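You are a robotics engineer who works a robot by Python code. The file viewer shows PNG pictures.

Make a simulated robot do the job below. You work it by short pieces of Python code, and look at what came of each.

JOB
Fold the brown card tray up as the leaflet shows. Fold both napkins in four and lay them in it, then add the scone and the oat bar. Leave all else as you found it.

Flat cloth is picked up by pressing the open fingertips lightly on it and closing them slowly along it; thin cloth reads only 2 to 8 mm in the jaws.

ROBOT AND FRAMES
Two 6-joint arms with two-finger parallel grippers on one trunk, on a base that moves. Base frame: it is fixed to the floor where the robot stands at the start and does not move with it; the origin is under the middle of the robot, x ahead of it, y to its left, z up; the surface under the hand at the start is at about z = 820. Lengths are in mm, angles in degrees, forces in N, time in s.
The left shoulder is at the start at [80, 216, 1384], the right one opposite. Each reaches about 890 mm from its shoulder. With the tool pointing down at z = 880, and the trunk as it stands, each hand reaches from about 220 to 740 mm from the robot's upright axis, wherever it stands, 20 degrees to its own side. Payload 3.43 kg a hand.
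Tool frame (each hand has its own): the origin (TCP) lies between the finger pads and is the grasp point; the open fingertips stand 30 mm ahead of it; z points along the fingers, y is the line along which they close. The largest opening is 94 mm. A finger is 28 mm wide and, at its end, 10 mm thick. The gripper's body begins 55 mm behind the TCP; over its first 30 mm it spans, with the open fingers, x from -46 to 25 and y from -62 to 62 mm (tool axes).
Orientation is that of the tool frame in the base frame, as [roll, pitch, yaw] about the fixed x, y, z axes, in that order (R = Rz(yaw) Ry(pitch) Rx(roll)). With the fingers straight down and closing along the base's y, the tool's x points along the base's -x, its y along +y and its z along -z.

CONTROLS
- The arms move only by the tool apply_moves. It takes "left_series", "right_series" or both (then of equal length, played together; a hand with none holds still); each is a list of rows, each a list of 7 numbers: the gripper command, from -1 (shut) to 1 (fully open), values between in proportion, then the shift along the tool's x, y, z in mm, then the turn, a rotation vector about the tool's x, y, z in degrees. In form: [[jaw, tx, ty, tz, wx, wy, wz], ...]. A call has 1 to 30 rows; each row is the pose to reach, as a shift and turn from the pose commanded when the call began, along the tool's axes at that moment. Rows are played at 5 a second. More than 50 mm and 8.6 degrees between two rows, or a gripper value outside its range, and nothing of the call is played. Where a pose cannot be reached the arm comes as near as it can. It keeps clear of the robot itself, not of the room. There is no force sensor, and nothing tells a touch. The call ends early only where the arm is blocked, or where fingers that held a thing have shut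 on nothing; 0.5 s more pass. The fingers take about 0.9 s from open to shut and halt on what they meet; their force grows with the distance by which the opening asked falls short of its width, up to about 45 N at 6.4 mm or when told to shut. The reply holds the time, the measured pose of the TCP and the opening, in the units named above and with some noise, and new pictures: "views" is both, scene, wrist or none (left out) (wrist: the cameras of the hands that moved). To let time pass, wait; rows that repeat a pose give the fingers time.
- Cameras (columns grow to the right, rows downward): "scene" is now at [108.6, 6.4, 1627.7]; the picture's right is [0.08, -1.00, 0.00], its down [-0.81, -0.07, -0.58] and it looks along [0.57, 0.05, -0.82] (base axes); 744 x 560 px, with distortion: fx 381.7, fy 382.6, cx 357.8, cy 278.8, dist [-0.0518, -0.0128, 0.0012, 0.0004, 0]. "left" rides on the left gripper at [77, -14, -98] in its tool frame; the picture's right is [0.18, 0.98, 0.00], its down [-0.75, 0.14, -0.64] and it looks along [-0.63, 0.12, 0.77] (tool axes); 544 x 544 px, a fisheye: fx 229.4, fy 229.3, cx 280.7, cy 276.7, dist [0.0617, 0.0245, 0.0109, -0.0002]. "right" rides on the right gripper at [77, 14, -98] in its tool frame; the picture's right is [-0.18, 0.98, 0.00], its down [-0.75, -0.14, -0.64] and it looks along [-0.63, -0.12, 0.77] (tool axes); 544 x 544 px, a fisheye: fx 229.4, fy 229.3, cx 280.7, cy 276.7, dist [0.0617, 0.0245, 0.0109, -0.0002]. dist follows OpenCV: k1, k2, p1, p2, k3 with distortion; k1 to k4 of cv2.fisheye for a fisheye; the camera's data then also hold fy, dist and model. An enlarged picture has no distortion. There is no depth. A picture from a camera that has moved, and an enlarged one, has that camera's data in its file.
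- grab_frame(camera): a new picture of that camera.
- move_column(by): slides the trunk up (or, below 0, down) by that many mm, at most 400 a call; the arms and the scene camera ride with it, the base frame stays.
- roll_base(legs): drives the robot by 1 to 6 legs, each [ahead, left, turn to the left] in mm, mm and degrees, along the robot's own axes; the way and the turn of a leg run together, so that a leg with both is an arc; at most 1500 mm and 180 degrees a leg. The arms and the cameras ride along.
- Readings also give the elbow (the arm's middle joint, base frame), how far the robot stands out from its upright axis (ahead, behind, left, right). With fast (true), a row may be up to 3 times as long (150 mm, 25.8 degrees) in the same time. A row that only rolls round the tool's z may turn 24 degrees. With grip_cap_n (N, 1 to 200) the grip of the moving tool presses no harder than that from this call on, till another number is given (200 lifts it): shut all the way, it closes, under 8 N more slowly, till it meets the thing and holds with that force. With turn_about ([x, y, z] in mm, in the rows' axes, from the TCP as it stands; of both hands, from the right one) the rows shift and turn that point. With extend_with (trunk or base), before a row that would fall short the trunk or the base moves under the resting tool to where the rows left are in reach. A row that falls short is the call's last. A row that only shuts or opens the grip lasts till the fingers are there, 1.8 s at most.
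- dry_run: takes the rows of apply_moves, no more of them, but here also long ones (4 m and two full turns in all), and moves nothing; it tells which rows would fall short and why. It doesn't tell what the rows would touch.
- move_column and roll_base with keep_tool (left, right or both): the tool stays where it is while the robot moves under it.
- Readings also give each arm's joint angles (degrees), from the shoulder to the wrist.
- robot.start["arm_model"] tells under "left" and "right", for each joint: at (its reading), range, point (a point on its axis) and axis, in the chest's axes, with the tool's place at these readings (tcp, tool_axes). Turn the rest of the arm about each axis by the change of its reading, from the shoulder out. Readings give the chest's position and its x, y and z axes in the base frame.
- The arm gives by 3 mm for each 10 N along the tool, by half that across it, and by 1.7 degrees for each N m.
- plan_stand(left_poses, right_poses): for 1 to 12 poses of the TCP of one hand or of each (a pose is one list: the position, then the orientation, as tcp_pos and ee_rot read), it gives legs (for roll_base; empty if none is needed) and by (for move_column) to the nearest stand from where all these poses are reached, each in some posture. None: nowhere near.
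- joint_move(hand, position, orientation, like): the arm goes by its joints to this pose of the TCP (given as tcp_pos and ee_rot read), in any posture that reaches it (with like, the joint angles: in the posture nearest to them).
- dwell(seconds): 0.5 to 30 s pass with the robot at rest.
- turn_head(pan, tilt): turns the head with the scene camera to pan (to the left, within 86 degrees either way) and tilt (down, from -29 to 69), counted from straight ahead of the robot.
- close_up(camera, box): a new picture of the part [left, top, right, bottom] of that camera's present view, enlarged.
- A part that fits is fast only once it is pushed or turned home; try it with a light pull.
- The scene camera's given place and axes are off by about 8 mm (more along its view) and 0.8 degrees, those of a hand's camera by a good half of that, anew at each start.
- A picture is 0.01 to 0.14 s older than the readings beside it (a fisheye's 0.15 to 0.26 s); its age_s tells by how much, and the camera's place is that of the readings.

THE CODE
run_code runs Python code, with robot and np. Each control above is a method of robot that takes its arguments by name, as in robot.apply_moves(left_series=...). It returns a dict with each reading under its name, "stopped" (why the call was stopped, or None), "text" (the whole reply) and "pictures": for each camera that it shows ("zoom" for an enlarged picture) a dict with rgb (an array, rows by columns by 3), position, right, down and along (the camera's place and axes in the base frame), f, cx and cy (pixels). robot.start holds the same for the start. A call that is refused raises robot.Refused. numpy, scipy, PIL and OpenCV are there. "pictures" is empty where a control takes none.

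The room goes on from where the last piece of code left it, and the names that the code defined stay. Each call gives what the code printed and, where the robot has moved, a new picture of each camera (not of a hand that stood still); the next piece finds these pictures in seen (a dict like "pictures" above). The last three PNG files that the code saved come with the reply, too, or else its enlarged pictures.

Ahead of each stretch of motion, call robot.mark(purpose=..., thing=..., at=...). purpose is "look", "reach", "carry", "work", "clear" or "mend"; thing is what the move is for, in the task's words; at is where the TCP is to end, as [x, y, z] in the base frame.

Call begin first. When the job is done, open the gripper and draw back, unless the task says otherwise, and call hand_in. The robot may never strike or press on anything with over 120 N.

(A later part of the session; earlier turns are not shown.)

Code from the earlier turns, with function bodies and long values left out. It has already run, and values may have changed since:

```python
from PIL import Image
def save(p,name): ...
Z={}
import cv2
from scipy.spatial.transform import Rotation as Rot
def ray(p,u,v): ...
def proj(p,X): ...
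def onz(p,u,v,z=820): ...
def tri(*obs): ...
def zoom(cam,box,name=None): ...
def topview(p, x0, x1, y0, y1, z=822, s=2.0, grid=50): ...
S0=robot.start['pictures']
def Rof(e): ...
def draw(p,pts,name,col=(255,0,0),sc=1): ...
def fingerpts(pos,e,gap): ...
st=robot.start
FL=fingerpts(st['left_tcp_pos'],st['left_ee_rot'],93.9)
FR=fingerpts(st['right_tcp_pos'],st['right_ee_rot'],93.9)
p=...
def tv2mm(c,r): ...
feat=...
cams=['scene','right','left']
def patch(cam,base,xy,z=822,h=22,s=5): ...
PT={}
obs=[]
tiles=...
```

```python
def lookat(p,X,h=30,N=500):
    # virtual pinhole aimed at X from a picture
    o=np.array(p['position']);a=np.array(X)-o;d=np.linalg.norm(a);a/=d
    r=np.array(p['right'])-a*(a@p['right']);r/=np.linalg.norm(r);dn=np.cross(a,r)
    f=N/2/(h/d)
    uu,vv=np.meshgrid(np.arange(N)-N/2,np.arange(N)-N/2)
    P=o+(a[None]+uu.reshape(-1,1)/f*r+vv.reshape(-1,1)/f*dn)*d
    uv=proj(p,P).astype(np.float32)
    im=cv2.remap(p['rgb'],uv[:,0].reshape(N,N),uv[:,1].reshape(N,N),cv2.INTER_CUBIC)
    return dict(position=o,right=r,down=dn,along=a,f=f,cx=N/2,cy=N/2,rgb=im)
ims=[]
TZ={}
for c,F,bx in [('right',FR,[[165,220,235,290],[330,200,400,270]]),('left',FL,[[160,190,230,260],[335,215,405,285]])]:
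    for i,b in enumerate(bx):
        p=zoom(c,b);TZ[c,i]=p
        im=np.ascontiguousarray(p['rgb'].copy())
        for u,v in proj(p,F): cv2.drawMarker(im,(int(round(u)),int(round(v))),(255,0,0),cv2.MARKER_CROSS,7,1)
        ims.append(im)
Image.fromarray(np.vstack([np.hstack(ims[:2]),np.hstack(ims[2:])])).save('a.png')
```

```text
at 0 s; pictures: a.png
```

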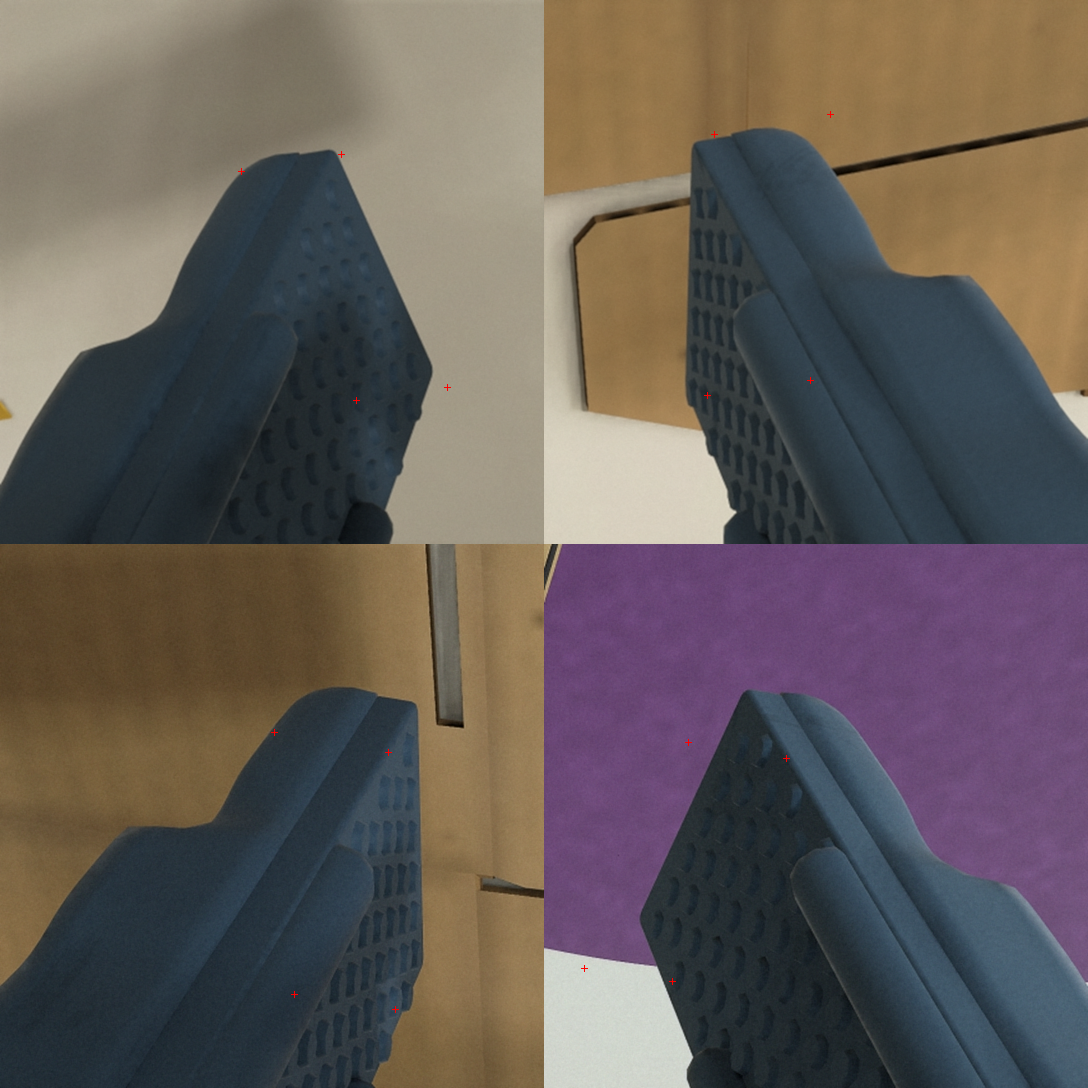

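```python
from scipy.optimize import least_squares
CAL={c:np.zeros(6) for c in cams}
def cor(p,cam,d=None):
    d=CAL[cam] if d is None else d
    A=np.stack([p['right'],p['down'],p['along']],1).astype(float)
    U,_,Vt=np.linalg.svd(A);A=U@Vt
    q=dict(p); q['position']=np.array(p['position'])+A@d[:3]
    B=A@Rot.from_rotvec(np.radians(d[3:])).as_matrix()
    q['right'],q['down'],q['along']=B[:,0],B[:,1],B[:,2]
    return q
def strip(p): return {k:v for k,v in p.items() if k!='rgb'}
tipobs=[('right',strip(TZ['right',0]),'right',(1,-1),(335,150)),('right',strip(TZ['right',0]),'right',(-1,-1),(433,370)),
('right',strip(TZ['right',1]),'right',(1,1),(150,142)),('right',strip(TZ['right',1]),'right',(-1,1),(142,392)),
('left',strip(TZ['left',0]),'left',(1,-1),(416,158)),('left',strip(TZ['left',0]),'left',(-1,-1),(423,424)),
('left',strip(TZ['left',1]),'left',(1,1),(202,146)),('left',strip(TZ['left',1]),'left',(-1,1),(96,374)),
('scene',strip(Z['fl']),'left',(1,-1),(371,480)),('scene',strip(Z['fr']),'right',(1,1),(235,474))]
names=[n for n in feat if sum(o[0]==n for o in obs)>=2]
X0=np.array([[*(tv2mm(*feat[n][0])-[30,0]),822] for n in names])
def res(v,flat=3.):
    D={c:v[6*i:6*i+6] for i,c in enumerate(cams)}; hw,tz,z0=v[18:21]; X=v[21:].reshape(-1,3)
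    r=[]
    for c in cams:
        s=(8,.8) if c=='scene' else (4,.45)
        r+=list(D[c][:3]/s[0])+list(D[c][3:]/s[1])
    r+=[(hw-13.5)/.7,(tz-30)/.5,(z0-823)/4]
    P={c:cor(S0[c],c,D[c]) for c in cams}
    for n,c,uv in obs:
        if n in names: r+=list((proj(P[c],X[names.index(n)])[0]-uv)/0.25)
    r+=list((X[:,2]-z0)/flat)
    for c,p,h,(a,b),uv in tipobs:
        T=np.array(st[h+'_tcp_pos'])+Rof(st[h+'_ee_rot'])@np.array([a*hw,b*93.9/2,tz])
        r+=list((proj(cor(p,c,D[c]),T)[0]-uv)/(4 if c!='scene' else 3))
    return np.array(r)
v0=np.r_[np.zeros(18),13.5,30,823,X0.ravel()]
sol=least_squares(res,v0)
np.set_printoptions(precision=2)
print(sol.cost,sol.x[:18].reshape(3,6),sol.x[18:21])
for n,X in zip(names,sol.x[21:].reshape(-1,3)): print(n,X)
print(res(sol.x)[-20:])
for i,c in enumerate(cams): CAL[c]=sol.x[6*i:6*i+6].copy()
```

```text
12.139065290127876 [[-3.58  5.25  5.3  -1.23  0.07  0.4 ]
 [ 1.54  0.68 -2.04 -0.05  0.04 -0.53]
 [-3.79  3.65  4.27 -0.11 -0.21  0.63]] [ 13.5   29.95 820.77]
slotRN [502.38 -19.34 821.38]
farR [721.27 -14.24 820.04]
farL [709.09 276.66 819.97]
endRF [ 658.08 -150.63  821.12]
endRN [ 468.44 -158.75  817.69]
endLF [635.42 407.73 820.69]
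earRF [ 667.24 -110.39  819.58]
earRN [ 455.7  -121.27  817.97]
s1 [671.54  75.81 821.41]
s2 [601.72  43.31 821.47]
s3 [626.42 299.69 821.56]
s4 [595.48 284.85 821.55]
s5 [572.13 321.72 821.79]
s6 [622.39 386.22 821.08]
s7 [576.28 379.4  821.4 ]
s8 [486.18 -66.3  820.93]
s9 [496.09 -36.86 821.  ]
s10 [622.52 -92.46 821.17]
s11 [ 491.42 -136.12  820.63]
notchLN [441.53 268.92 821.74]
notchRN [453.69 -26.31 820.75]
[ 0.09 -0.14  0.44  0.53 -0.38 -0.14  0.06 -0.53  0.01  0.45 -0.15 -0.64 -0.31 -0.22 -0.45  0.47 -2.3  -0.28  0.72 -0.09]
at 0 s; pictures: none, as the robot has not moved
```

```python
def Zs(box,name=None,cam='scene'):
    p=cor(zoom(cam,box),cam)
    if name: Z[name]=p; save(p,name+'.png')
    return p
Image.fromarray(topview(cor(S0['scene'],'scene'),280,1150,-750,750,z=820,s=1.0,grid=100)).save('a.png')
Image.fromarray(topview(cor(Z['blank'],'scene'),330,760,-200,440,z=821.5,s=2.2)).save('b.png')
```

```text
at 0 s; pictures: a.png, b.png
```

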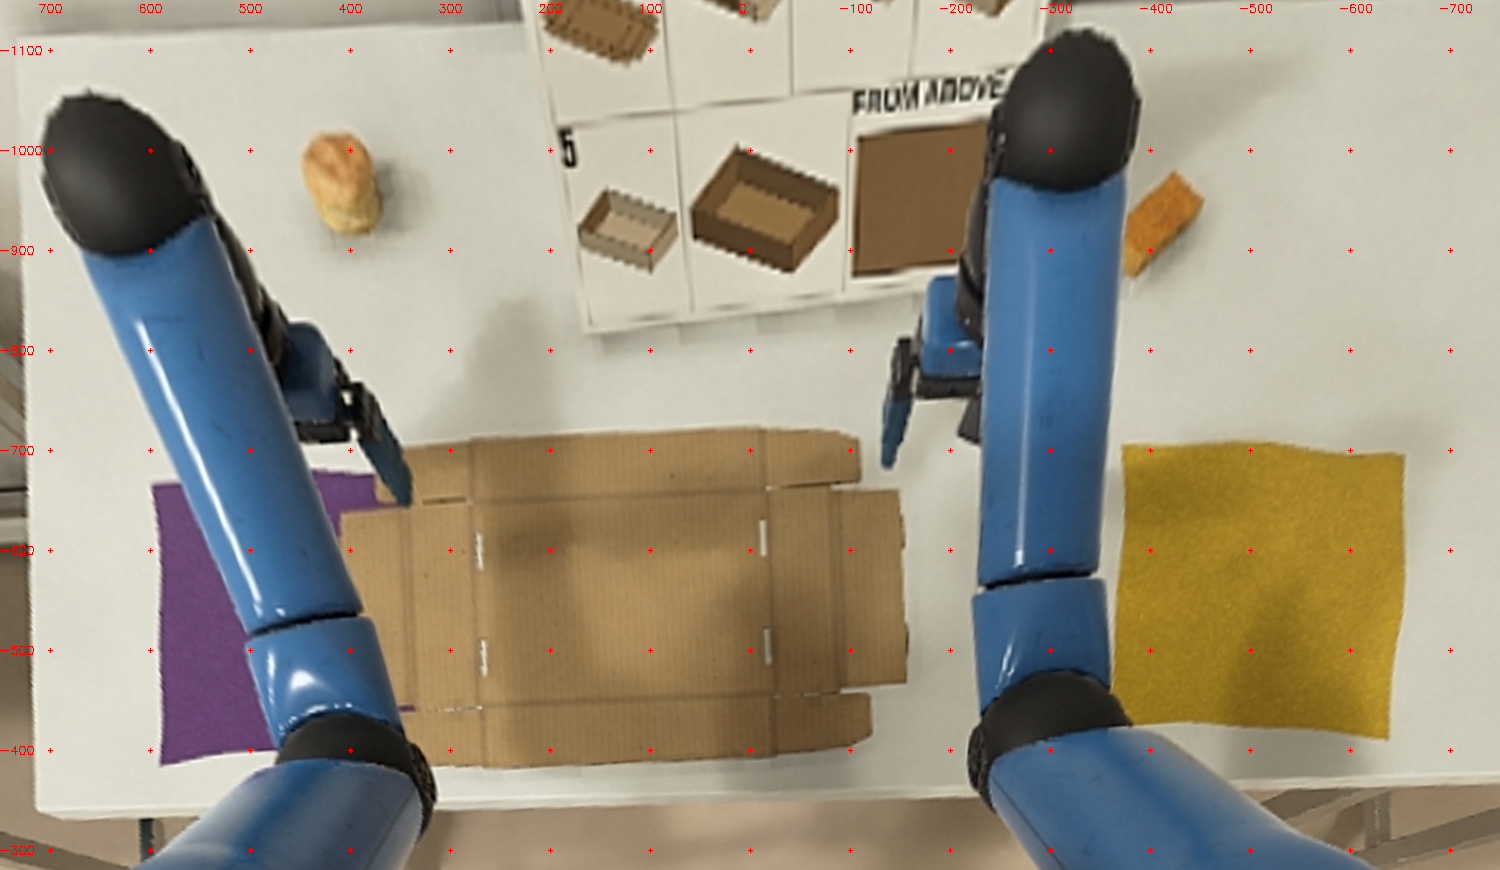

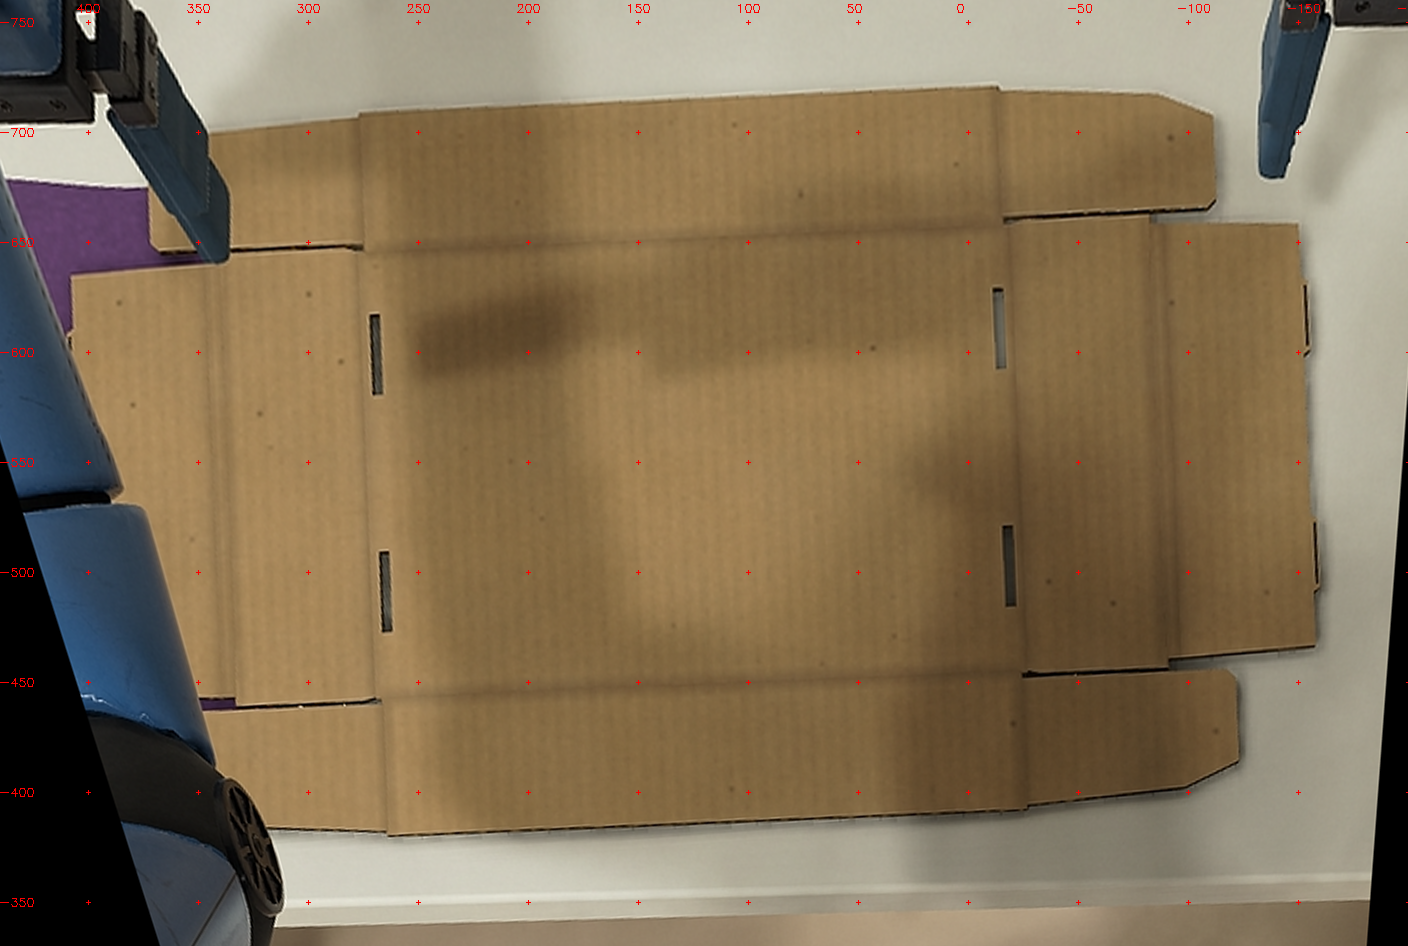

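```python
AM=robot.start['arm_model']
def fk(h,q,chest,full=False):
    m=AM[h];R=np.eye(3);t=np.zeros(3);pts=[]
    for i in range(7):
        p=np.array(m['point'][i]);a=np.array(m['axis'][i])
        pts.append(R@p+t)
        if i==2: continue
        Ri=Rot.from_rotvec(a/np.linalg.norm(a)*np.radians(q[i]-m['at'][i])).as_matrix()
        t=t+R@(p-Ri@p);R=R@Ri
    P=R@np.array(m['tcp'])+t+chest; A=R@np.array(m['tool_axes']).T
    return (P,A,np.array(pts)+chest) if full else (P,A)
IDX=[0,1,3,4,5,6]
def ik(h,P,R,chest,q0=None):
    m=AM[h];q0=np.array(m['at'] if q0 is None else q0,float)
    lo=np.array(m['range'])[IDX,0];hi=np.array(m['range'])[IDX,1]
    def f(x):
        q=np.zeros(7);q[IDX]=x;p,A=fk(h,q,chest)
        return np.r_[p-P,np.degrees(Rot.from_matrix(A@R.T).as_rotvec())*4]
    s=least_squares(f,np.clip(q0[IDX],lo+.1,hi-.1),bounds=(lo,hi),xtol=1e-5,ftol=1e-6)
    q=np.zeros(7);q[IDX]=s.x
    return q,float(np.linalg.norm(s.fun))
def unit(v): v=np.array(v,float);return v/np.linalg.norm(v)
def Ryz(y,z=(0,0,-1)):
    z=unit(z);y=np.array(y,float);y=unit(y-z*(y@z));return np.stack([np.cross(y,z),y,z],1)
def Rax(a,deg): return Rot.from_rotvec(unit(a)*np.radians(deg)).as_matrix()
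def eul(R): return Rot.from_matrix(R).as_euler('xyz',degrees=True)
np.set_printoptions(precision=1)
ps=cor(S0['scene'],'scene')
print('base front',onz(ps,360,482,250),onz(ps,360,482,350),'chest',onz(ps,370,505,1450),onz(ps,370,505,1300),onz(ps,370,505,900))
tests=[('right',[672,70,850],Ryz([-1,0,0])),('right',[440,70,850],Ryz([-1,0,0])),('right',[440,70,930],Ryz([-1,0,0])),('left',[550,200,850],Ryz([1,0,0])),
('right',[560,-110,850],Ryz([0,1,0])),('right',[560,0,985],Ryz([0,1,0])),('left',[545,360,850],Ryz([0,1,0])),('left',[545,260,985],Ryz([0,1,0])),('left',[690,340,870],Ryz([0,1,0])),('right',[690,-90,870],Ryz([0,1,0]))]
for ch in ([60,125,1384],[100,125,1384],[100,125,1420]):
    print(ch)
    for h,P,R in tests:
        q,e=ik(h,np.array(P),R,np.array(ch)); print('  ',h,P,q,round(e,1))
zoom('scene',[40,360,400,560],'a');zoom('scene',[380,360,740,560],'b')
```

```text
base front [243.1  17.3 250. ] [233.2  16.7 350. ] chest [ 116.1    6.3 1450. ] [ 124.     3.2 1300. ] [145.2  -5.2 900. ]
[60, 125, 1384]
   right [672, 70, 850] [-16.8  35.7   0.   50.8  -0.  -86.5 -73.2] 0.0
   right [440, 70, 850] [ -28.2   -2.2    0.   105.1    0.  -102.8  -61.8] 0.0
   right [440, 70, 930] [ -28.2   -0.3    0.   116.8    0.  -115.   -61.8] 7.7
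   left [550, 200, 850] [-18.9  12.5   0.   87.1   0.  -99.6 -71.1] 0.0
   right [560, -110, 850] [   2.6   10.4    0.    89.9   -0.  -100.3   -2.6] 0.0
   right [560, 0, 985] [ -12.2   14.1    0.   106.4   -0.  -115.    12.2] 29.1
   left [545, 360, 850] [   2.7    8.     0.    93.     0.  -101.    -2.7] 0.0
   left [545, 260, 985] [ -11.2   11.1    0.   110.1    0.  -115.    11.2] 32.5
   left [690, 340, 870] [ -0.1  33.7   0.   57.9   0.  -91.6   0.1] 0.0
   right [690, -90, 870] [ -0.1  33.7   0.   57.8  -0.  -91.6   0.1] 0.0
[100, 125, 1384]
   right [672, 70, 850] [-18.1  27.3   0.   65.   -0.  -92.3 -71.9] 0.0
   right [440, 70, 850] [ -31.7   -7.7    0.   110.6    0.  -102.9  -58.3] 0.0
   right [440, 70, 930] [ -31.7   -5.9    0.   122.6    0.  -115.   -58.3] 8.7
   left [550, 200, 850] [ -20.8    6.5    0.    95.     0.  -101.4  -69.2] 0.0
   right [560, -110, 850] [   2.9    4.     0.    97.9   -0.  -102.    -2.9] 0.0
   right [560, 0, 985] [ -13.4    7.2    0.   114.9   -0.  -115.    13.4] 36.2
   left [545, 360, 850] [   3.     1.7    0.   100.7    0.  -102.4   -3. ] 0.0
   left [545, 260, 985] [ -12.4    4.2    0.   118.3    0.  -115.    12.4] 38.2
   left [690, 340, 870] [ -0.1  25.7   0.   71.1   0.  -96.9   0.1] 0.0
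   right [690, -90, 870] [ -0.1  25.7   0.   71.1  -0.  -96.9   0.1] 0.0
[100, 125, 1420]
   right [672, 70, 850] [-18.1  28.3   0.   56.8  -0.  -85.1 -71.9] 0.0
   right [440, 70, 850] [-31.7  -8.    0.  104.4   0.  -96.4 -58.3] 0.0
   right [440, 70, 930] [ -31.7   -6.4    0.   117.4    0.  -111.   -58.3] 0.0
   left [550, 200, 850] [-20.8   6.3   0.   88.7   0.  -95.  -69.2] 0.0
   right [560, -110, 850] [  2.9   3.8   0.   91.7  -0.  -95.6  -2.9] 0.0
   right [560, 0, 985] [ -13.4    7.7    0.   110.1   -0.  -115.    13.4] 14.2
   left [545, 360, 850] [  3.    1.4   0.   94.5   0.  -96.   -3. ] 0.0
   left [545, 260, 985] [ -12.4    4.8    0.   113.4    0.  -115.    12.4] 16.4
   left [690, 340, 870] [ -0.1  26.1   0.   64.1   0.  -90.2   0.1] 0.0
   right [690, -90, 870] [ -0.1  26.1   0.   64.1  -0.  -90.2   0.1] 0.0
at 0 s; pictures: a.png, b.png
```

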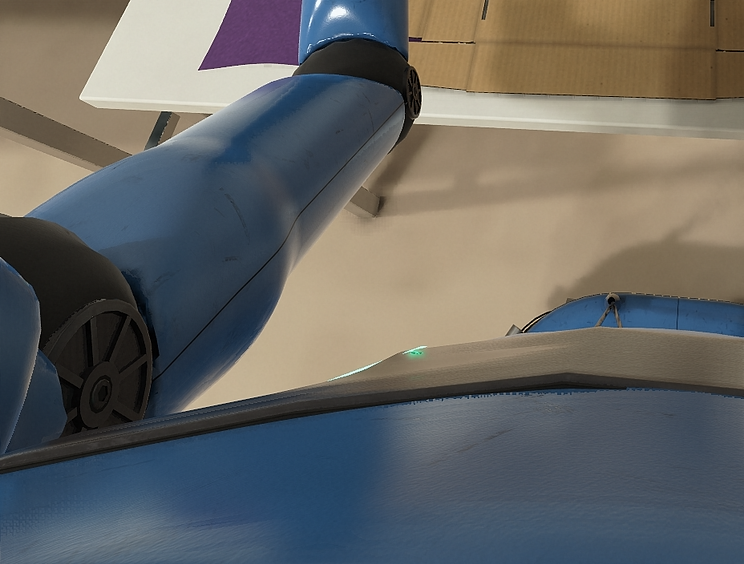

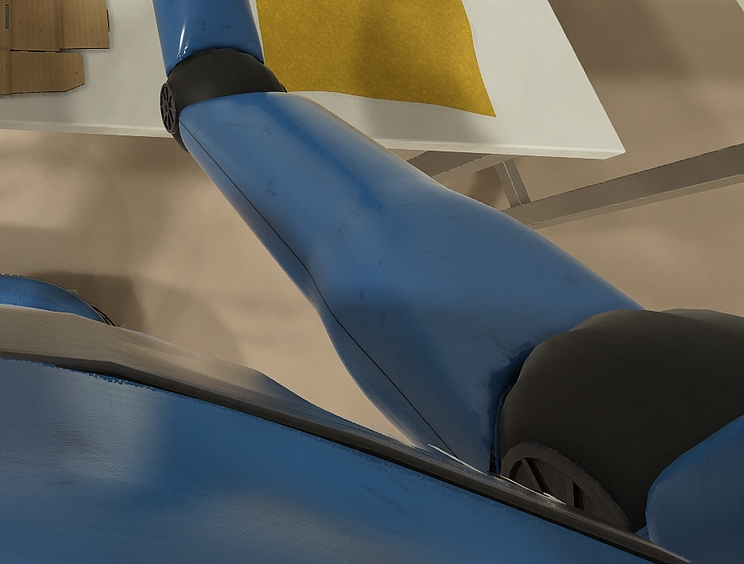

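```python
from scipy.spatial.transform import Slerp
CMD={};GAP={'left':94.,'right':94.};LAST={}
def meas(r,h): return np.array(r[h+'_tcp_pos'],float),Rof(r[h+'_ee_rot'])
def sync(r,hs=('left','right')):
    LAST['r']=r
    for h in hs: CMD[h]=meas(r,h)
def rows(h,poses):
    P0,R0=CMD[h];out=[]
    for P,R,g in poses:
        out.append([float(np.clip(g/47-1,-1,1))]+[float(x) for x in R0.T@(np.array(P)-P0)]+[float(x) for x in np.degrees(Rot.from_matrix(R0.T@R).as_rotvec())])
    return out
def report(r,hs=('left','right')):
    for h in hs:
        P,R=meas(r,h);Pc,Rc=CMD[h]
        print(h,'at',P,'err',P-Pc,'rot err',np.degrees(Rot.from_matrix(R@Rc.T).as_rotvec()),'gap',r[h+'_finger_gap'],'q',r[h+'_joint angles'])
    print('t',r['time_s'],'stopped',r['stopped'],'chest',r['chest position'])
def go(left=None,right=None,dry=False,quiet=False,**kw):
    S={h:list(p) for h,p in(('left',left),('right',right)) if p}
    n=max(len(p) for p in S.values())
    for h in S: S[h]+= [S[h][-1]]*(n-len(S[h]))
    if dry:
        r=robot.dry_run(**{h+'_series':rows(h,p[:30]) for h,p in S.items()});print(r['text']);return r
    k=int(np.ceil(n/30));m=int(np.ceil(n/k))
    for i in range(0,n,m):
        r=robot.apply_moves(**{h+'_series':rows(h,p[i:i+m]) for h,p in S.items()},**kw)
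        LAST['r']=r
        for h,p in S.items():
            P,R,g=p[i:i+m][-1];CMD[h]=(np.array(P,float),R);GAP[h]=g
        if r['stopped'] or 'short' in r['text']:
            print(r['text']);report(r);raise RuntimeError('stopped')
    if not quiet: report(r)
    return r
def cur(h): return (CMD[h][0].copy(),CMD[h][1].copy(),GAP[h])
def ang(A,B): return np.degrees(Rot.from_matrix(A.T@B).magnitude())
def slerp(A,B,t): return A@Rot.from_rotvec(Rot.from_matrix(A.T@B).as_rotvec()*t).as_matrix()
def lin(a,b,n=None,step=40):
    if n is None: n=int(max(1,np.ceil(np.linalg.norm(np.array(b[0])-a[0])/step),np.ceil(ang(a[1],b[1])/8)))
    return [(np.array(a[0])+(np.array(b[0])-a[0])*t,slerp(a[1],b[1],t),a[2]+(b[2]-a[2])*t) for t in np.arange(1,n+1)/n]
def curve(a,via,b,n=None,step=42,rot=(0,1),jaw=(0,1)):
    # smooth path from a by the corners via to b (corner-cut polyline), eased
    Q=np.array([a[0]]+list(via)+[b[0]],float)
    for _ in range(4):
        if len(Q)>2: Q=np.vstack([Q[:1]]+[np.array([.75*Q[i]+.25*Q[i+1],.25*Q[i]+.75*Q[i+1]]) for i in range(len(Q)-1)]+[Q[-1:]])
    s=np.r_[0,np.cumsum(np.linalg.norm(np.diff(Q,axis=0),axis=1))]+np.arange(len(Q))*1e-9
    def make(n):
        t=np.arange(1,n+1)/n;e=.5*t+.5*(3*t*t-2*t**3)
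        f=lambda w,x:float(np.clip((x-w[0])/(w[1]-w[0]),0,1))
        return [(np.array([np.interp(x*s[-1],s,Q[:,k]) for k in range(3)]),slerp(a[1],b[1],f(rot,tt)),a[2]+(b[2]-a[2])*f(jaw,tt)) for x,tt in zip(e,t)]
    if n is None:
        n=int(max(2,np.ceil(s[-1]*1.25/step),np.ceil(ang(a[1],b[1])/8.2/(rot[1]-rot[0]))))
    return make(n)
def chk(h,poses,every=1):
    r=LAST['r'];ch=np.array(r['chest position']);q=r[h+'_joint angles'];worst=0;Q=[]
    A=np.array(r['chest axes']).T
    for P,R,g in list(poses)[::every]+[poses[-1]]:
        q,e=ik(h,A.T@(np.array(P)-ch),A.T@R,np.zeros(3),q);worst=max(worst,e);Q.append(q)
    Q=np.array(Q);print(h,'n',len(poses),'worst',round(worst,1),'min',Q.min(0),'max',Q.max(0))
robot.mark(purpose='reach',thing='brown card tray',at=[550,200,850])
r=robot.move_column(by=60)
r=robot.roll_base(legs=[[100,124,0]])
sync(r);print(r['text'])
```

```text
time_s: 3.5
left_tcp_pos: [670.5, 467.4, 1036.7]
left_ee_rot: [-179.9, 0.0, 180.0]
left_finger_gap: 93.9
left_joint angles: [14.4, 27.9, 0.0, 87.4, 0.0, -115.3, -14.4]
left_elbow: [376.0, 391.0, 1141.0]
right_tcp_pos: [705.4, -42.6, 1033.5]
right_ee_rot: [-179.9, -0.1, 180.0]
right_finger_gap: 93.9
right_joint angles: [-5.1, 31.0, 0.0, 81.3, 0.0, -112.4, 5.1]
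right_elbow: [397.1, -71.0, 1153.0]
trunk travel left (down, up): [-775.0, 65.0]
robot x, y, heading: [100.3, 125.5, 0.1]
stands out: [650.0, 410.0, 400.0, 380.0]
chest position: [101.7, 127.0, 1443.9]
chest axes: [[1.0, 0.0001, -0.0014], [-0.0001, 1.0, -0.0014], [0.0014, 0.0014, 1.0]]
head pan, tilt: [4.7, 54.8]
at 4 s; pictures: scene, right, left
```

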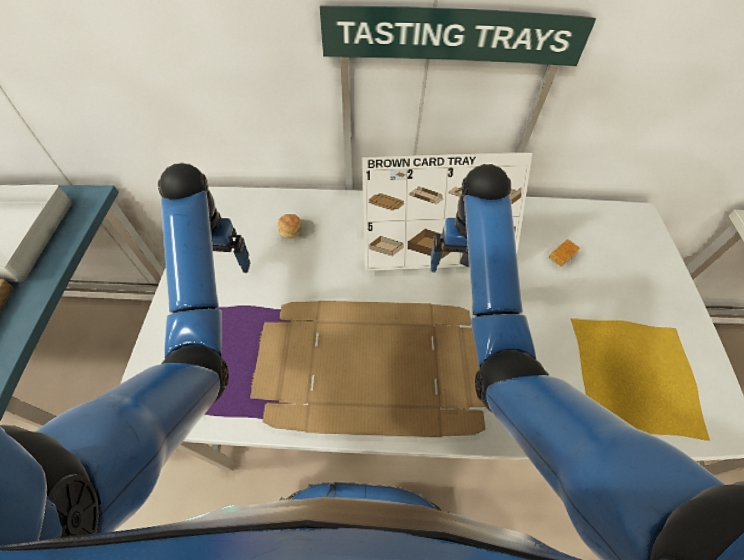

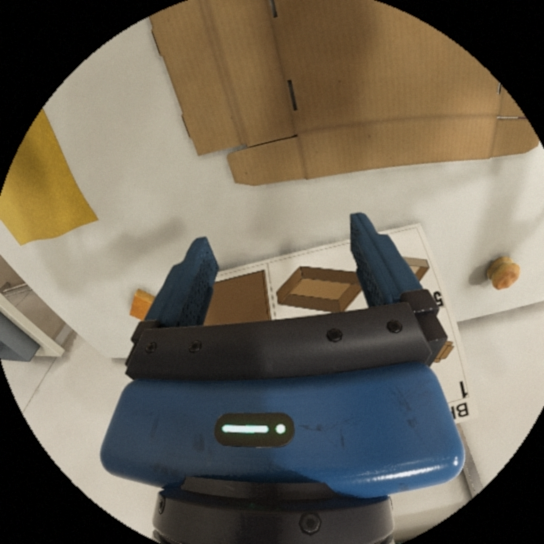

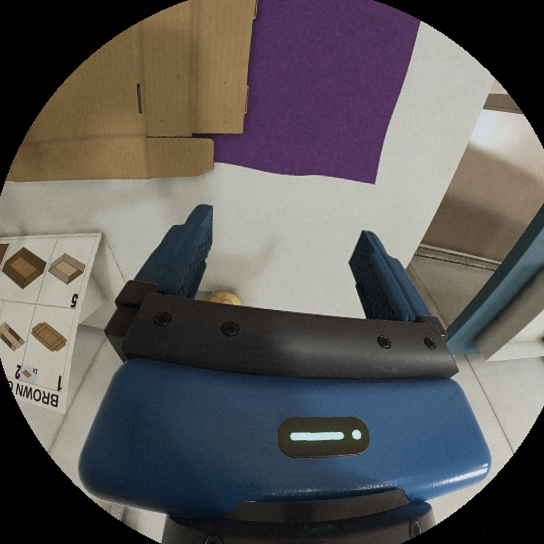

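```python
from scipy.ndimage import gaussian_filter
XS={n:X for n,X in zip(names,sol.x[21:].reshape(-1,3)) if n[0]=='s' and n[1].isdigit()}
def now(cam): return robot.grab_frame(camera=cam)['pictures'][cam]
def zoomat(cam,X,h=20,base=None):
    base=cor(now(cam),cam) if base is None else base
    X=np.array(X,float)
    C=np.array([X+h*np.array([a,b,c]) for a in(-1,1) for b in(-1,1) for c in (-.5,.5)])
    uv=proj(base,C);H,W=base['rgb'].shape[:2]
    lo=np.maximum(uv.min(0)-2,0);hi=np.minimum(uv.max(0)+2,[W,H])
    return robot.close_up(camera=cam,box=[int(lo[0]),int(lo[1]),int(hi[0]),int(hi[1])])['pictures']['zoom']
def speck(cam,X,base,w=6):
    uv=proj(base,X)[0];H,W=base['rgb'].shape[:2]
    if not(10<uv[0]<W-10 and 10<uv[1]<H-10): return None
    if cam!='scene' and np.hypot(uv[0]-280.7,uv[1]-276.7)>280: return None
    raw=zoomat(cam,X,14,base);p=cor(raw,cam)
    im=topview(p,X[0]-12,X[0]+12,X[1]-12,X[1]+12,z=X[2],s=8,grid=0)
    m=im.reshape(-1,3).mean(0)
    if not(m[0]>m[1]>m[2] and m[0]>1.4*m[2]): return None
    g=im.astype(float).mean(2);d=(gaussian_filter(g,14)-gaussian_filter(g,4))/g.mean()
    k=96-8*w;dd=d[k:-k,k:-k];i,j=np.unravel_index(dd.argmax(),dd.shape)
    if dd.max()<0.04 or dd.max()>0.35 or min(i,j)==0 or max(i,j)==dd.shape[0]-1: return None
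    Y=np.array([X[0]+12-(i+k+.5)/8,X[1]+12-(j+k+.5)/8,X[2]])
    return strip(raw),proj(p,Y)[0],Y-X,dd.max()
OB=[]
for n,c,uv in obs:
    if n in XS: OB.append((n,c,strip(S0[c]),uv,0.25))
def addobs(cs):
    for c in cs:
        base=cor(now(c),c)
        for n,X in XS.items():
            try: s=speck(c,X,base)
            except robot.Refused as e: s=None
            if s: 
                print(c,n,s[2],round(s[3],2)); 
                dist=np.linalg.norm(X-s[0]['position'])
                OB.append((n,c,s[0],s[1],s[0]['f']/dist*(0.7 if c=='scene' else 0.5)))
def ba():
    ns=list(XS)
    def res(v):
        D={c:v[6*i:6*i+6] for i,c in enumerate(cams)}; hw,tz,z0=v[18:21]; X=v[21:].reshape(-1,3);r=[]
        for c in cams:
            s=(8,.8) if c=='scene' else (4,.45)
            r+=list(D[c][:3]/s[0])+list(D[c][3:]/s[1])
        r+=[(hw-13.5)/.7,(tz-30)/.5,(z0-ZP[0])/ZP[1]]
        for n,c,p,uv,sg in OB: r+=list((proj(cor(p,c,D[c]),X[ns.index(n)])[0]-uv)/sg)
        r+=list((X[:,2]-z0)/.7)
        for c,p,h,(a,b),uv in tipobs:
            T=np.array(st[h+'_tcp_pos'])+Rof(st[h+'_ee_rot'])@np.array([a*hw,b*93.9/2,tz])
            r+=list((proj(cor(p,c,D[c]),T)[0]-uv)/(4 if c!='scene' else 4))
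        return np.array(r)
    s=least_squares(res,np.r_[np.concatenate([CAL[c] for c in cams]),13.5,30,821,np.array(list(XS.values())).ravel()],loss='soft_l1')
    for i,c in enumerate(cams): CAL[c]=s.x[6*i:6*i+6].copy();print(c,np.round(CAL[c],2).tolist())
    print(s.cost,s.x[18:21])
    for n,X in zip(ns,s.x[21:].reshape(-1,3)): XS[n]=X;print(n,X,end='; ')
ZP=[822,4]
addobs(cams);ba()
p=Zs([240,285,500,450]);Z['blank2']=p
Image.fromarray(topview(p,330,760,-200,440,z=821.5,s=2.2)).save('b.png')
```

```text
scene s1 [-0.8 -0.1  0. ] 0.1
scene s2 [-0.7 -0.4  0. ] 0.15
scene s3 [-0.8 -0.1  0. ] 0.15
scene s4 [-0.4  0.1  0. ] 0.15
scene s5 [-0.9  0.1  0. ] 0.12
scene s6 [-0.4 -0.2  0. ] 0.12
scene s7 [-0.9  0.3  0. ] 0.13
scene s8 [-1.2 -0.4  0. ] 0.13
scene s9 [-1.2 -0.4  0. ] 0.13
scene s10 [-0.8 -0.7  0. ] 0.11
right s1 [0.3 2.3 0. ] 0.1
right s2 [0.8 1.9 0. ] 0.14
right s10 [0.9 2.4 0. ] 0.11
left s1 [-0.1  1.7  0. ] 0.11
left s3 [-0.1  1.2  0. ] 0.15
left s4 [0.3 1.4 0. ] 0.15
left s5 [-0.1  1.3  0. ] 0.13
left s6 [0.1 0.8 0. ] 0.12
left s7 [-0.2  1.3  0. ] 0.12
scene [2.14, 7.93, 7.43, -1.1, -0.3, 0.26]
right [2.24, 0.1, -2.36, -0.31, -0.18, -0.72]
left [-4.72, 4.59, 5.05, 0.35, 0.16, 0.48]
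23.99117707463428 [ 13.5  30.  819.6]
s1 [672.6  76.6 819.2]; s2 [602.6  43.5 819.6]; s3 [626.1 300.1 819.7]; s4 [595.4 285.1 819.5]; s5 [571.5 321.9 820.1]; s6 [621.6 386.8 819.6]; s7 [575.3 379.8 819.9]; s8 [486.5 -66.8 819.7]; s9 [496.4 -37.3 819.7]; s10 [623.9 -92.4 818.7]; s11 [ 491.8 -136.7  819.7];
at 4 s; pictures: b.png
```

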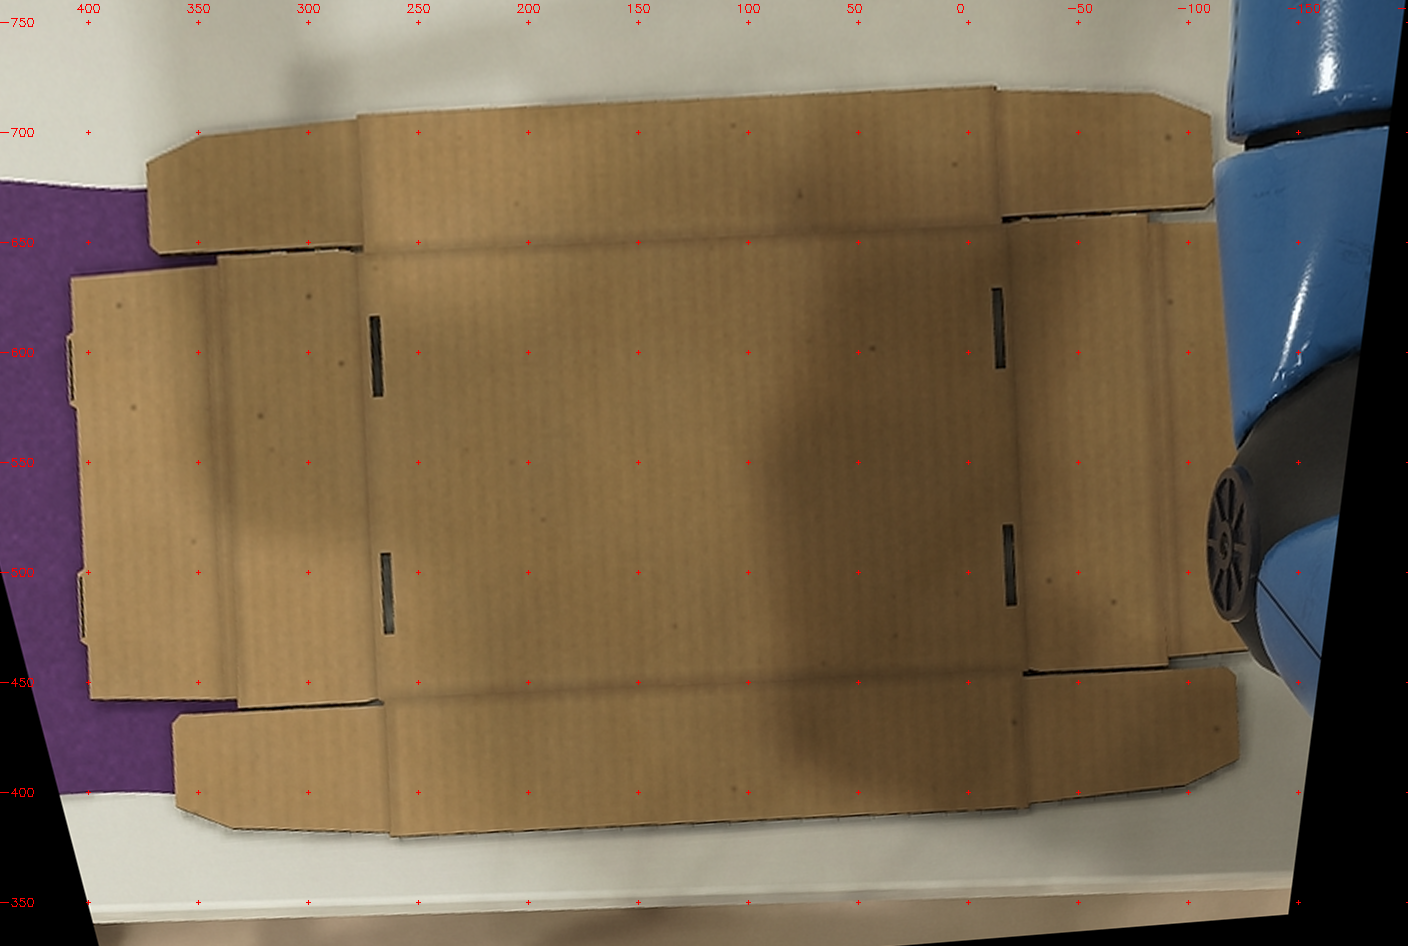

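```python
TR=dict(c=np.array([550.3,125.3]),yaw=2.45)
def UV():
    a=np.radians(TR['yaw']);return np.array([np.cos(a),np.sin(a),0]),np.array([-np.sin(a),np.cos(a),0])
def T(u,v,z):
    U,V=UV();return np.r_[TR['c'],0]+u*U+v*V+np.array([0,0,z])
def toT(X):
    U,V=UV();d=np.array(X)-np.r_[TR['c'],0];return np.array([d@U,d@V,d[2]])
def tip(X,R,g,s=0): # pose that puts the pad's tip edge of finger s (0: midway) at X
    return (np.array(X,float)-R@np.array([0,s*g/2,30.]),R,g)
ZD=np.array([0,0,-1.])
U,V=UV()
RL=Ryz(V)
def Rlean(y,out,a): # finger on the side 'out' lower by a lean of a degrees
    return Ryz(y,-np.sin(np.radians(a))*np.array(out)+np.cos(np.radians(a))*ZD)
RRf=Rlean(-U,U,3)
l1=tip(T(0,78,836),RL,94); r1=tip(T(170,-65,836),RRf,94,-1)
Lp=curve(cur('left'),[l1[0]+[10,30,70]],l1,n=13); Rp=curve(cur('right'),[r1[0]+[0,0,60]],r1,n=13)
chk('left',Lp,3);chk('right',Rp,3)
robot.mark(purpose='reach',thing='brown card tray',at=list(r1[0]))
r=go(Lp,Rp)
addobs(['left','right']);ba()
```

```text
left n 13 worst 0.8 min [ -20.8    5.6    0.    88.3   -0.1 -115.   -12.8] max [ 13.   26.    0.  100.1   0.  -93.8  23.2]
right n 13 worst 0.0 min [ -17.    28.5    0.    50.4    0.2 -111.5  -75.5] max [ -5.8  31.6   0.   80.6   1.  -84.8  -1.3]
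left at [545.4 202.3 866.6] err [-1.6 -0.9  0.6] rot err [0.4 0.  0.1] gap 93.9 q [-20.9, 5.6, 0.0, 88.4, -0.3, -94.1, 23.4]
right at [676.6  64.8 868.9] err [-1.  -0.9  0.5] rot err [ 0.1 -0.1 -0.1] gap 93.9 q [-17.1, 31.6, 0.0, 50.5, 0.8, -84.8, -75.5]
t 6.7 stopped None chest [99.8, 125.0, 1443.9]
left s2 [ 0.1 -0.3  0. ] 0.15
left s7 [-0.1  1.2  0. ] 0.13
right s1 [-3.1  1.4  0. ] 0.1
right s2 [-3.6  0.9  0. ] 0.14
scene [1.8, 6.37, 6.79, -1.22, -0.28, 0.29]
right [1.35, 1.28, -2.42, 0.12, 0.05, -0.69]
left [-4.42, 5.12, 4.33, 0.54, 0.03, 0.52]
31.511293761340866 [ 13.6  29.9 821. ]
s1 [670.7  76.6 820.8]; s2 [601.1  43.6 821.2]; s3 [624.8 299.8 821. ]; s4 [594.2 284.9 820.9]; s5 [570.3 321.6 821.4]; s6 [620.5 386.3 820.8]; s7 [574.2 379.5 821.1]; s8 [485.3 -66.7 821. ]; s9 [495.2 -37.2 821.1]; s10 [622.5 -92.2 819.8]; s11 [ 490.7 -136.6  821. ];
at 7 s; pictures: scene, right, left, 116_zoom.png, 117_zoom.png, 118_zoom.png
```

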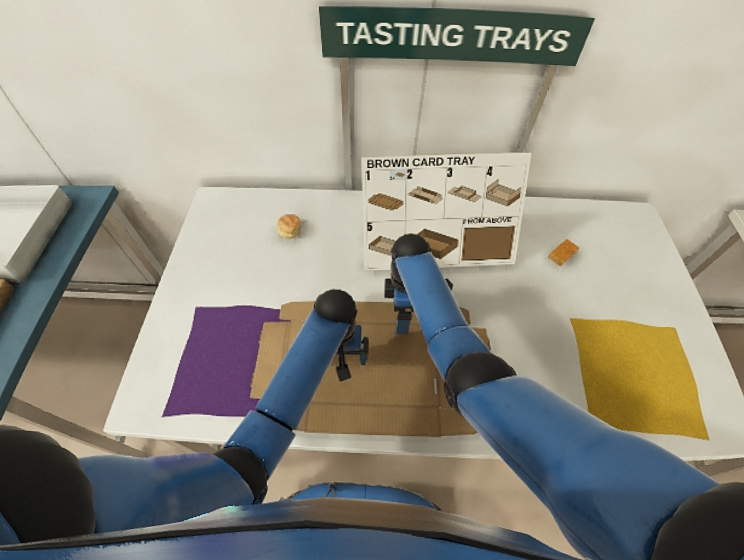

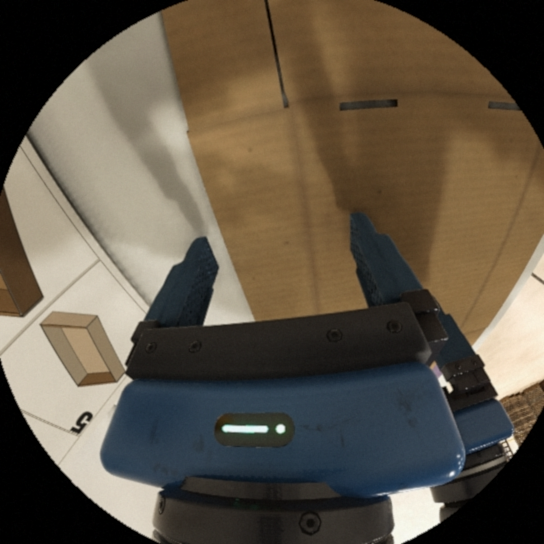

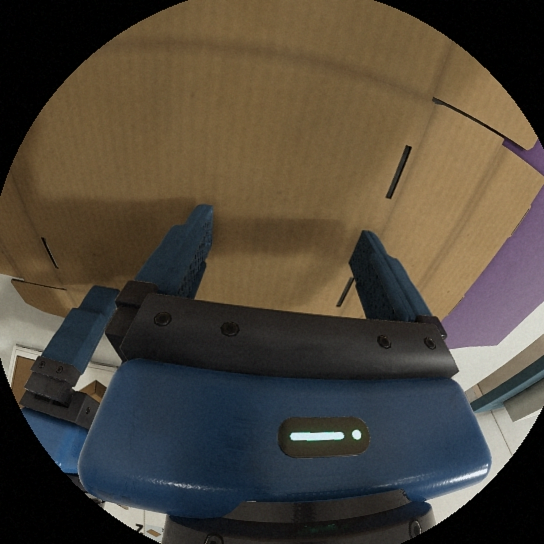

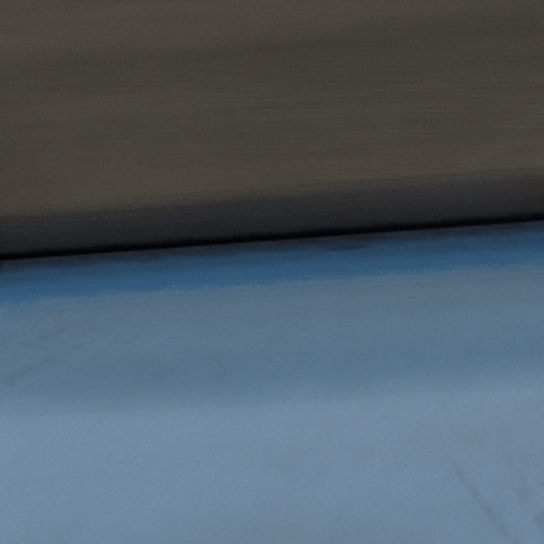

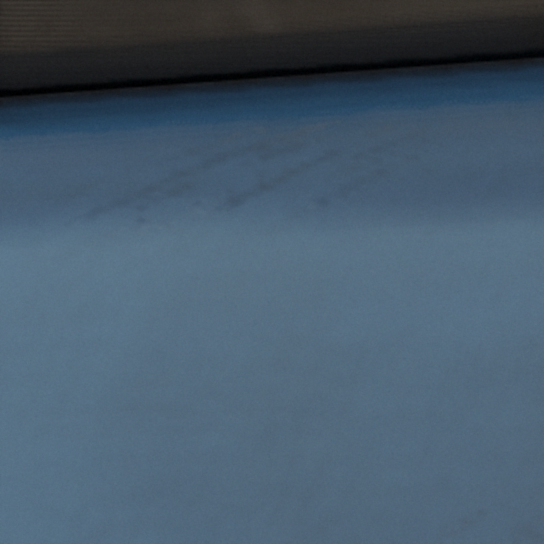

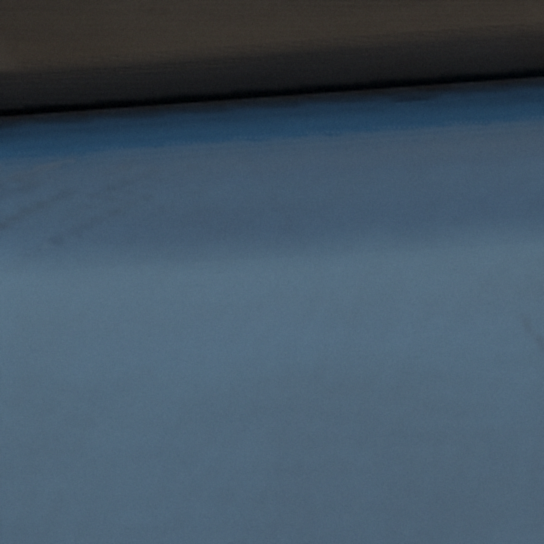

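```python
sync(r)
pr=cor(now('right'),'right')
Image.fromarray(topview(pr,640,760,-60,160,z=821.5,s=5,grid=10)).save('a.png')
l2=tip(T(0,78,818),RL,94)
robot.mark(purpose='work',thing='hold the tray base down',at=list(l2[0]))
r=go(lin(cur('left'),tip(T(0,78,824),RL,94),1)+lin(tip(T(0,78,824),RL,94),l2,2), lin(cur('right'),tip(T(169,-65,825),RRf,94,-1),3))
```

```text
left at [547.4 202.7 852.9] err [ 0.4 -0.5  4.9] rot err [ 0.  -0.1  0.1] gap 93.9 q [-20.5, 6.1, 0.0, 85.2, 0.0, -91.2, 23.1]
right at [676.9  65.1 858.6] err [ 0.3 -0.5  1.2] rot err [ 0.1 -0.2 -0.2] gap 93.9 q [-17.1, 32.7, 0.0, 46.4, 0.8, -81.9, -75.4]
t 8.5 stopped None chest [98.0, 125.0, 1443.9]
at 9 s; pictures: scene, right, left, a.png
```

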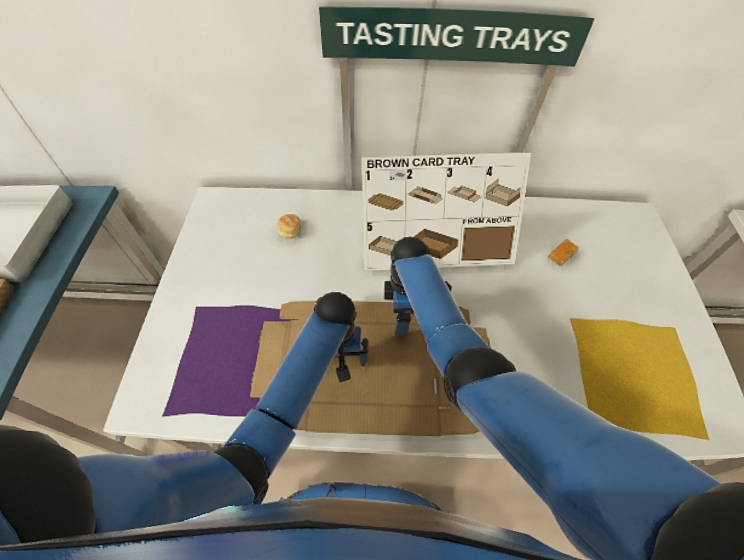

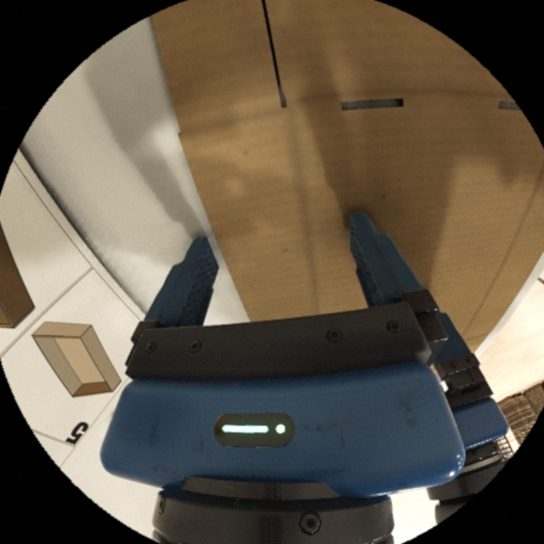

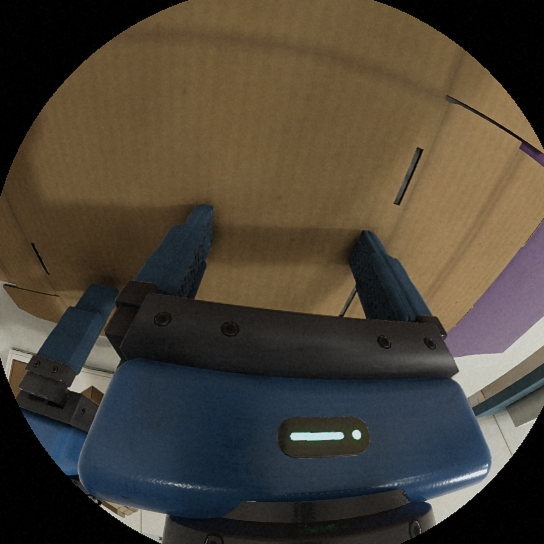

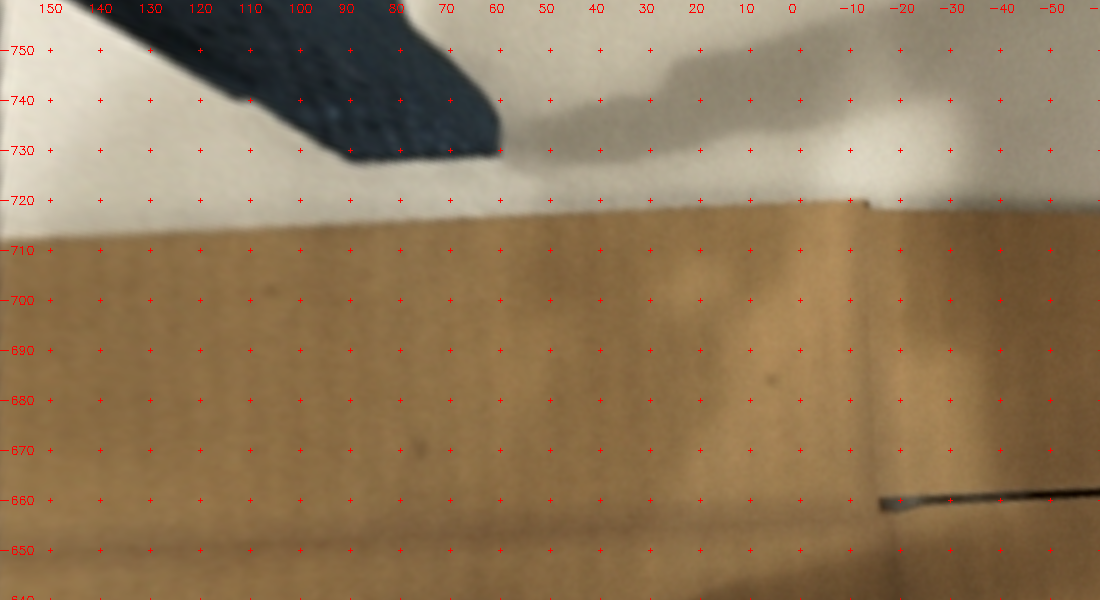

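```python
r2=tip(T(165.5,-65,818.2),RRf,94,-1)
robot.mark(purpose='reach',thing='far long wall of the tray',at=list(r2[0]))
r=go(right=lin(cur('right'),r2,2))
def tippos(r,h,s):
    P,R=meas(r,h);return P+R@np.array([0,s*r[h+'_finger_gap']/2,30])
print(toT(tippos(r,'right',-1)))
Zs([160,205,260,305],'a','right')
```

```text
left at [547.4 202.7 853. ] err [ 0.4 -0.5  5. ] rot err [ 0.  -0.1  0.1] gap 93.9 q [-20.5, 6.1, 0.0, 85.2, 0.0, -91.2, 23.1]
right at [674.2  65.7 852.8] err [1.1 0.2 2.2] rot err [ 0.  -0.3 -0.1] gap 93.9 q [-17.2, 32.5, 0.0, 45.7, 0.8, -80.8, -75.2]
t 9.1 stopped None chest [97.9, 125.0, 1444.0]
[166.7 -65.  820.6]
at 9 s; pictures: scene, right, a.png
```

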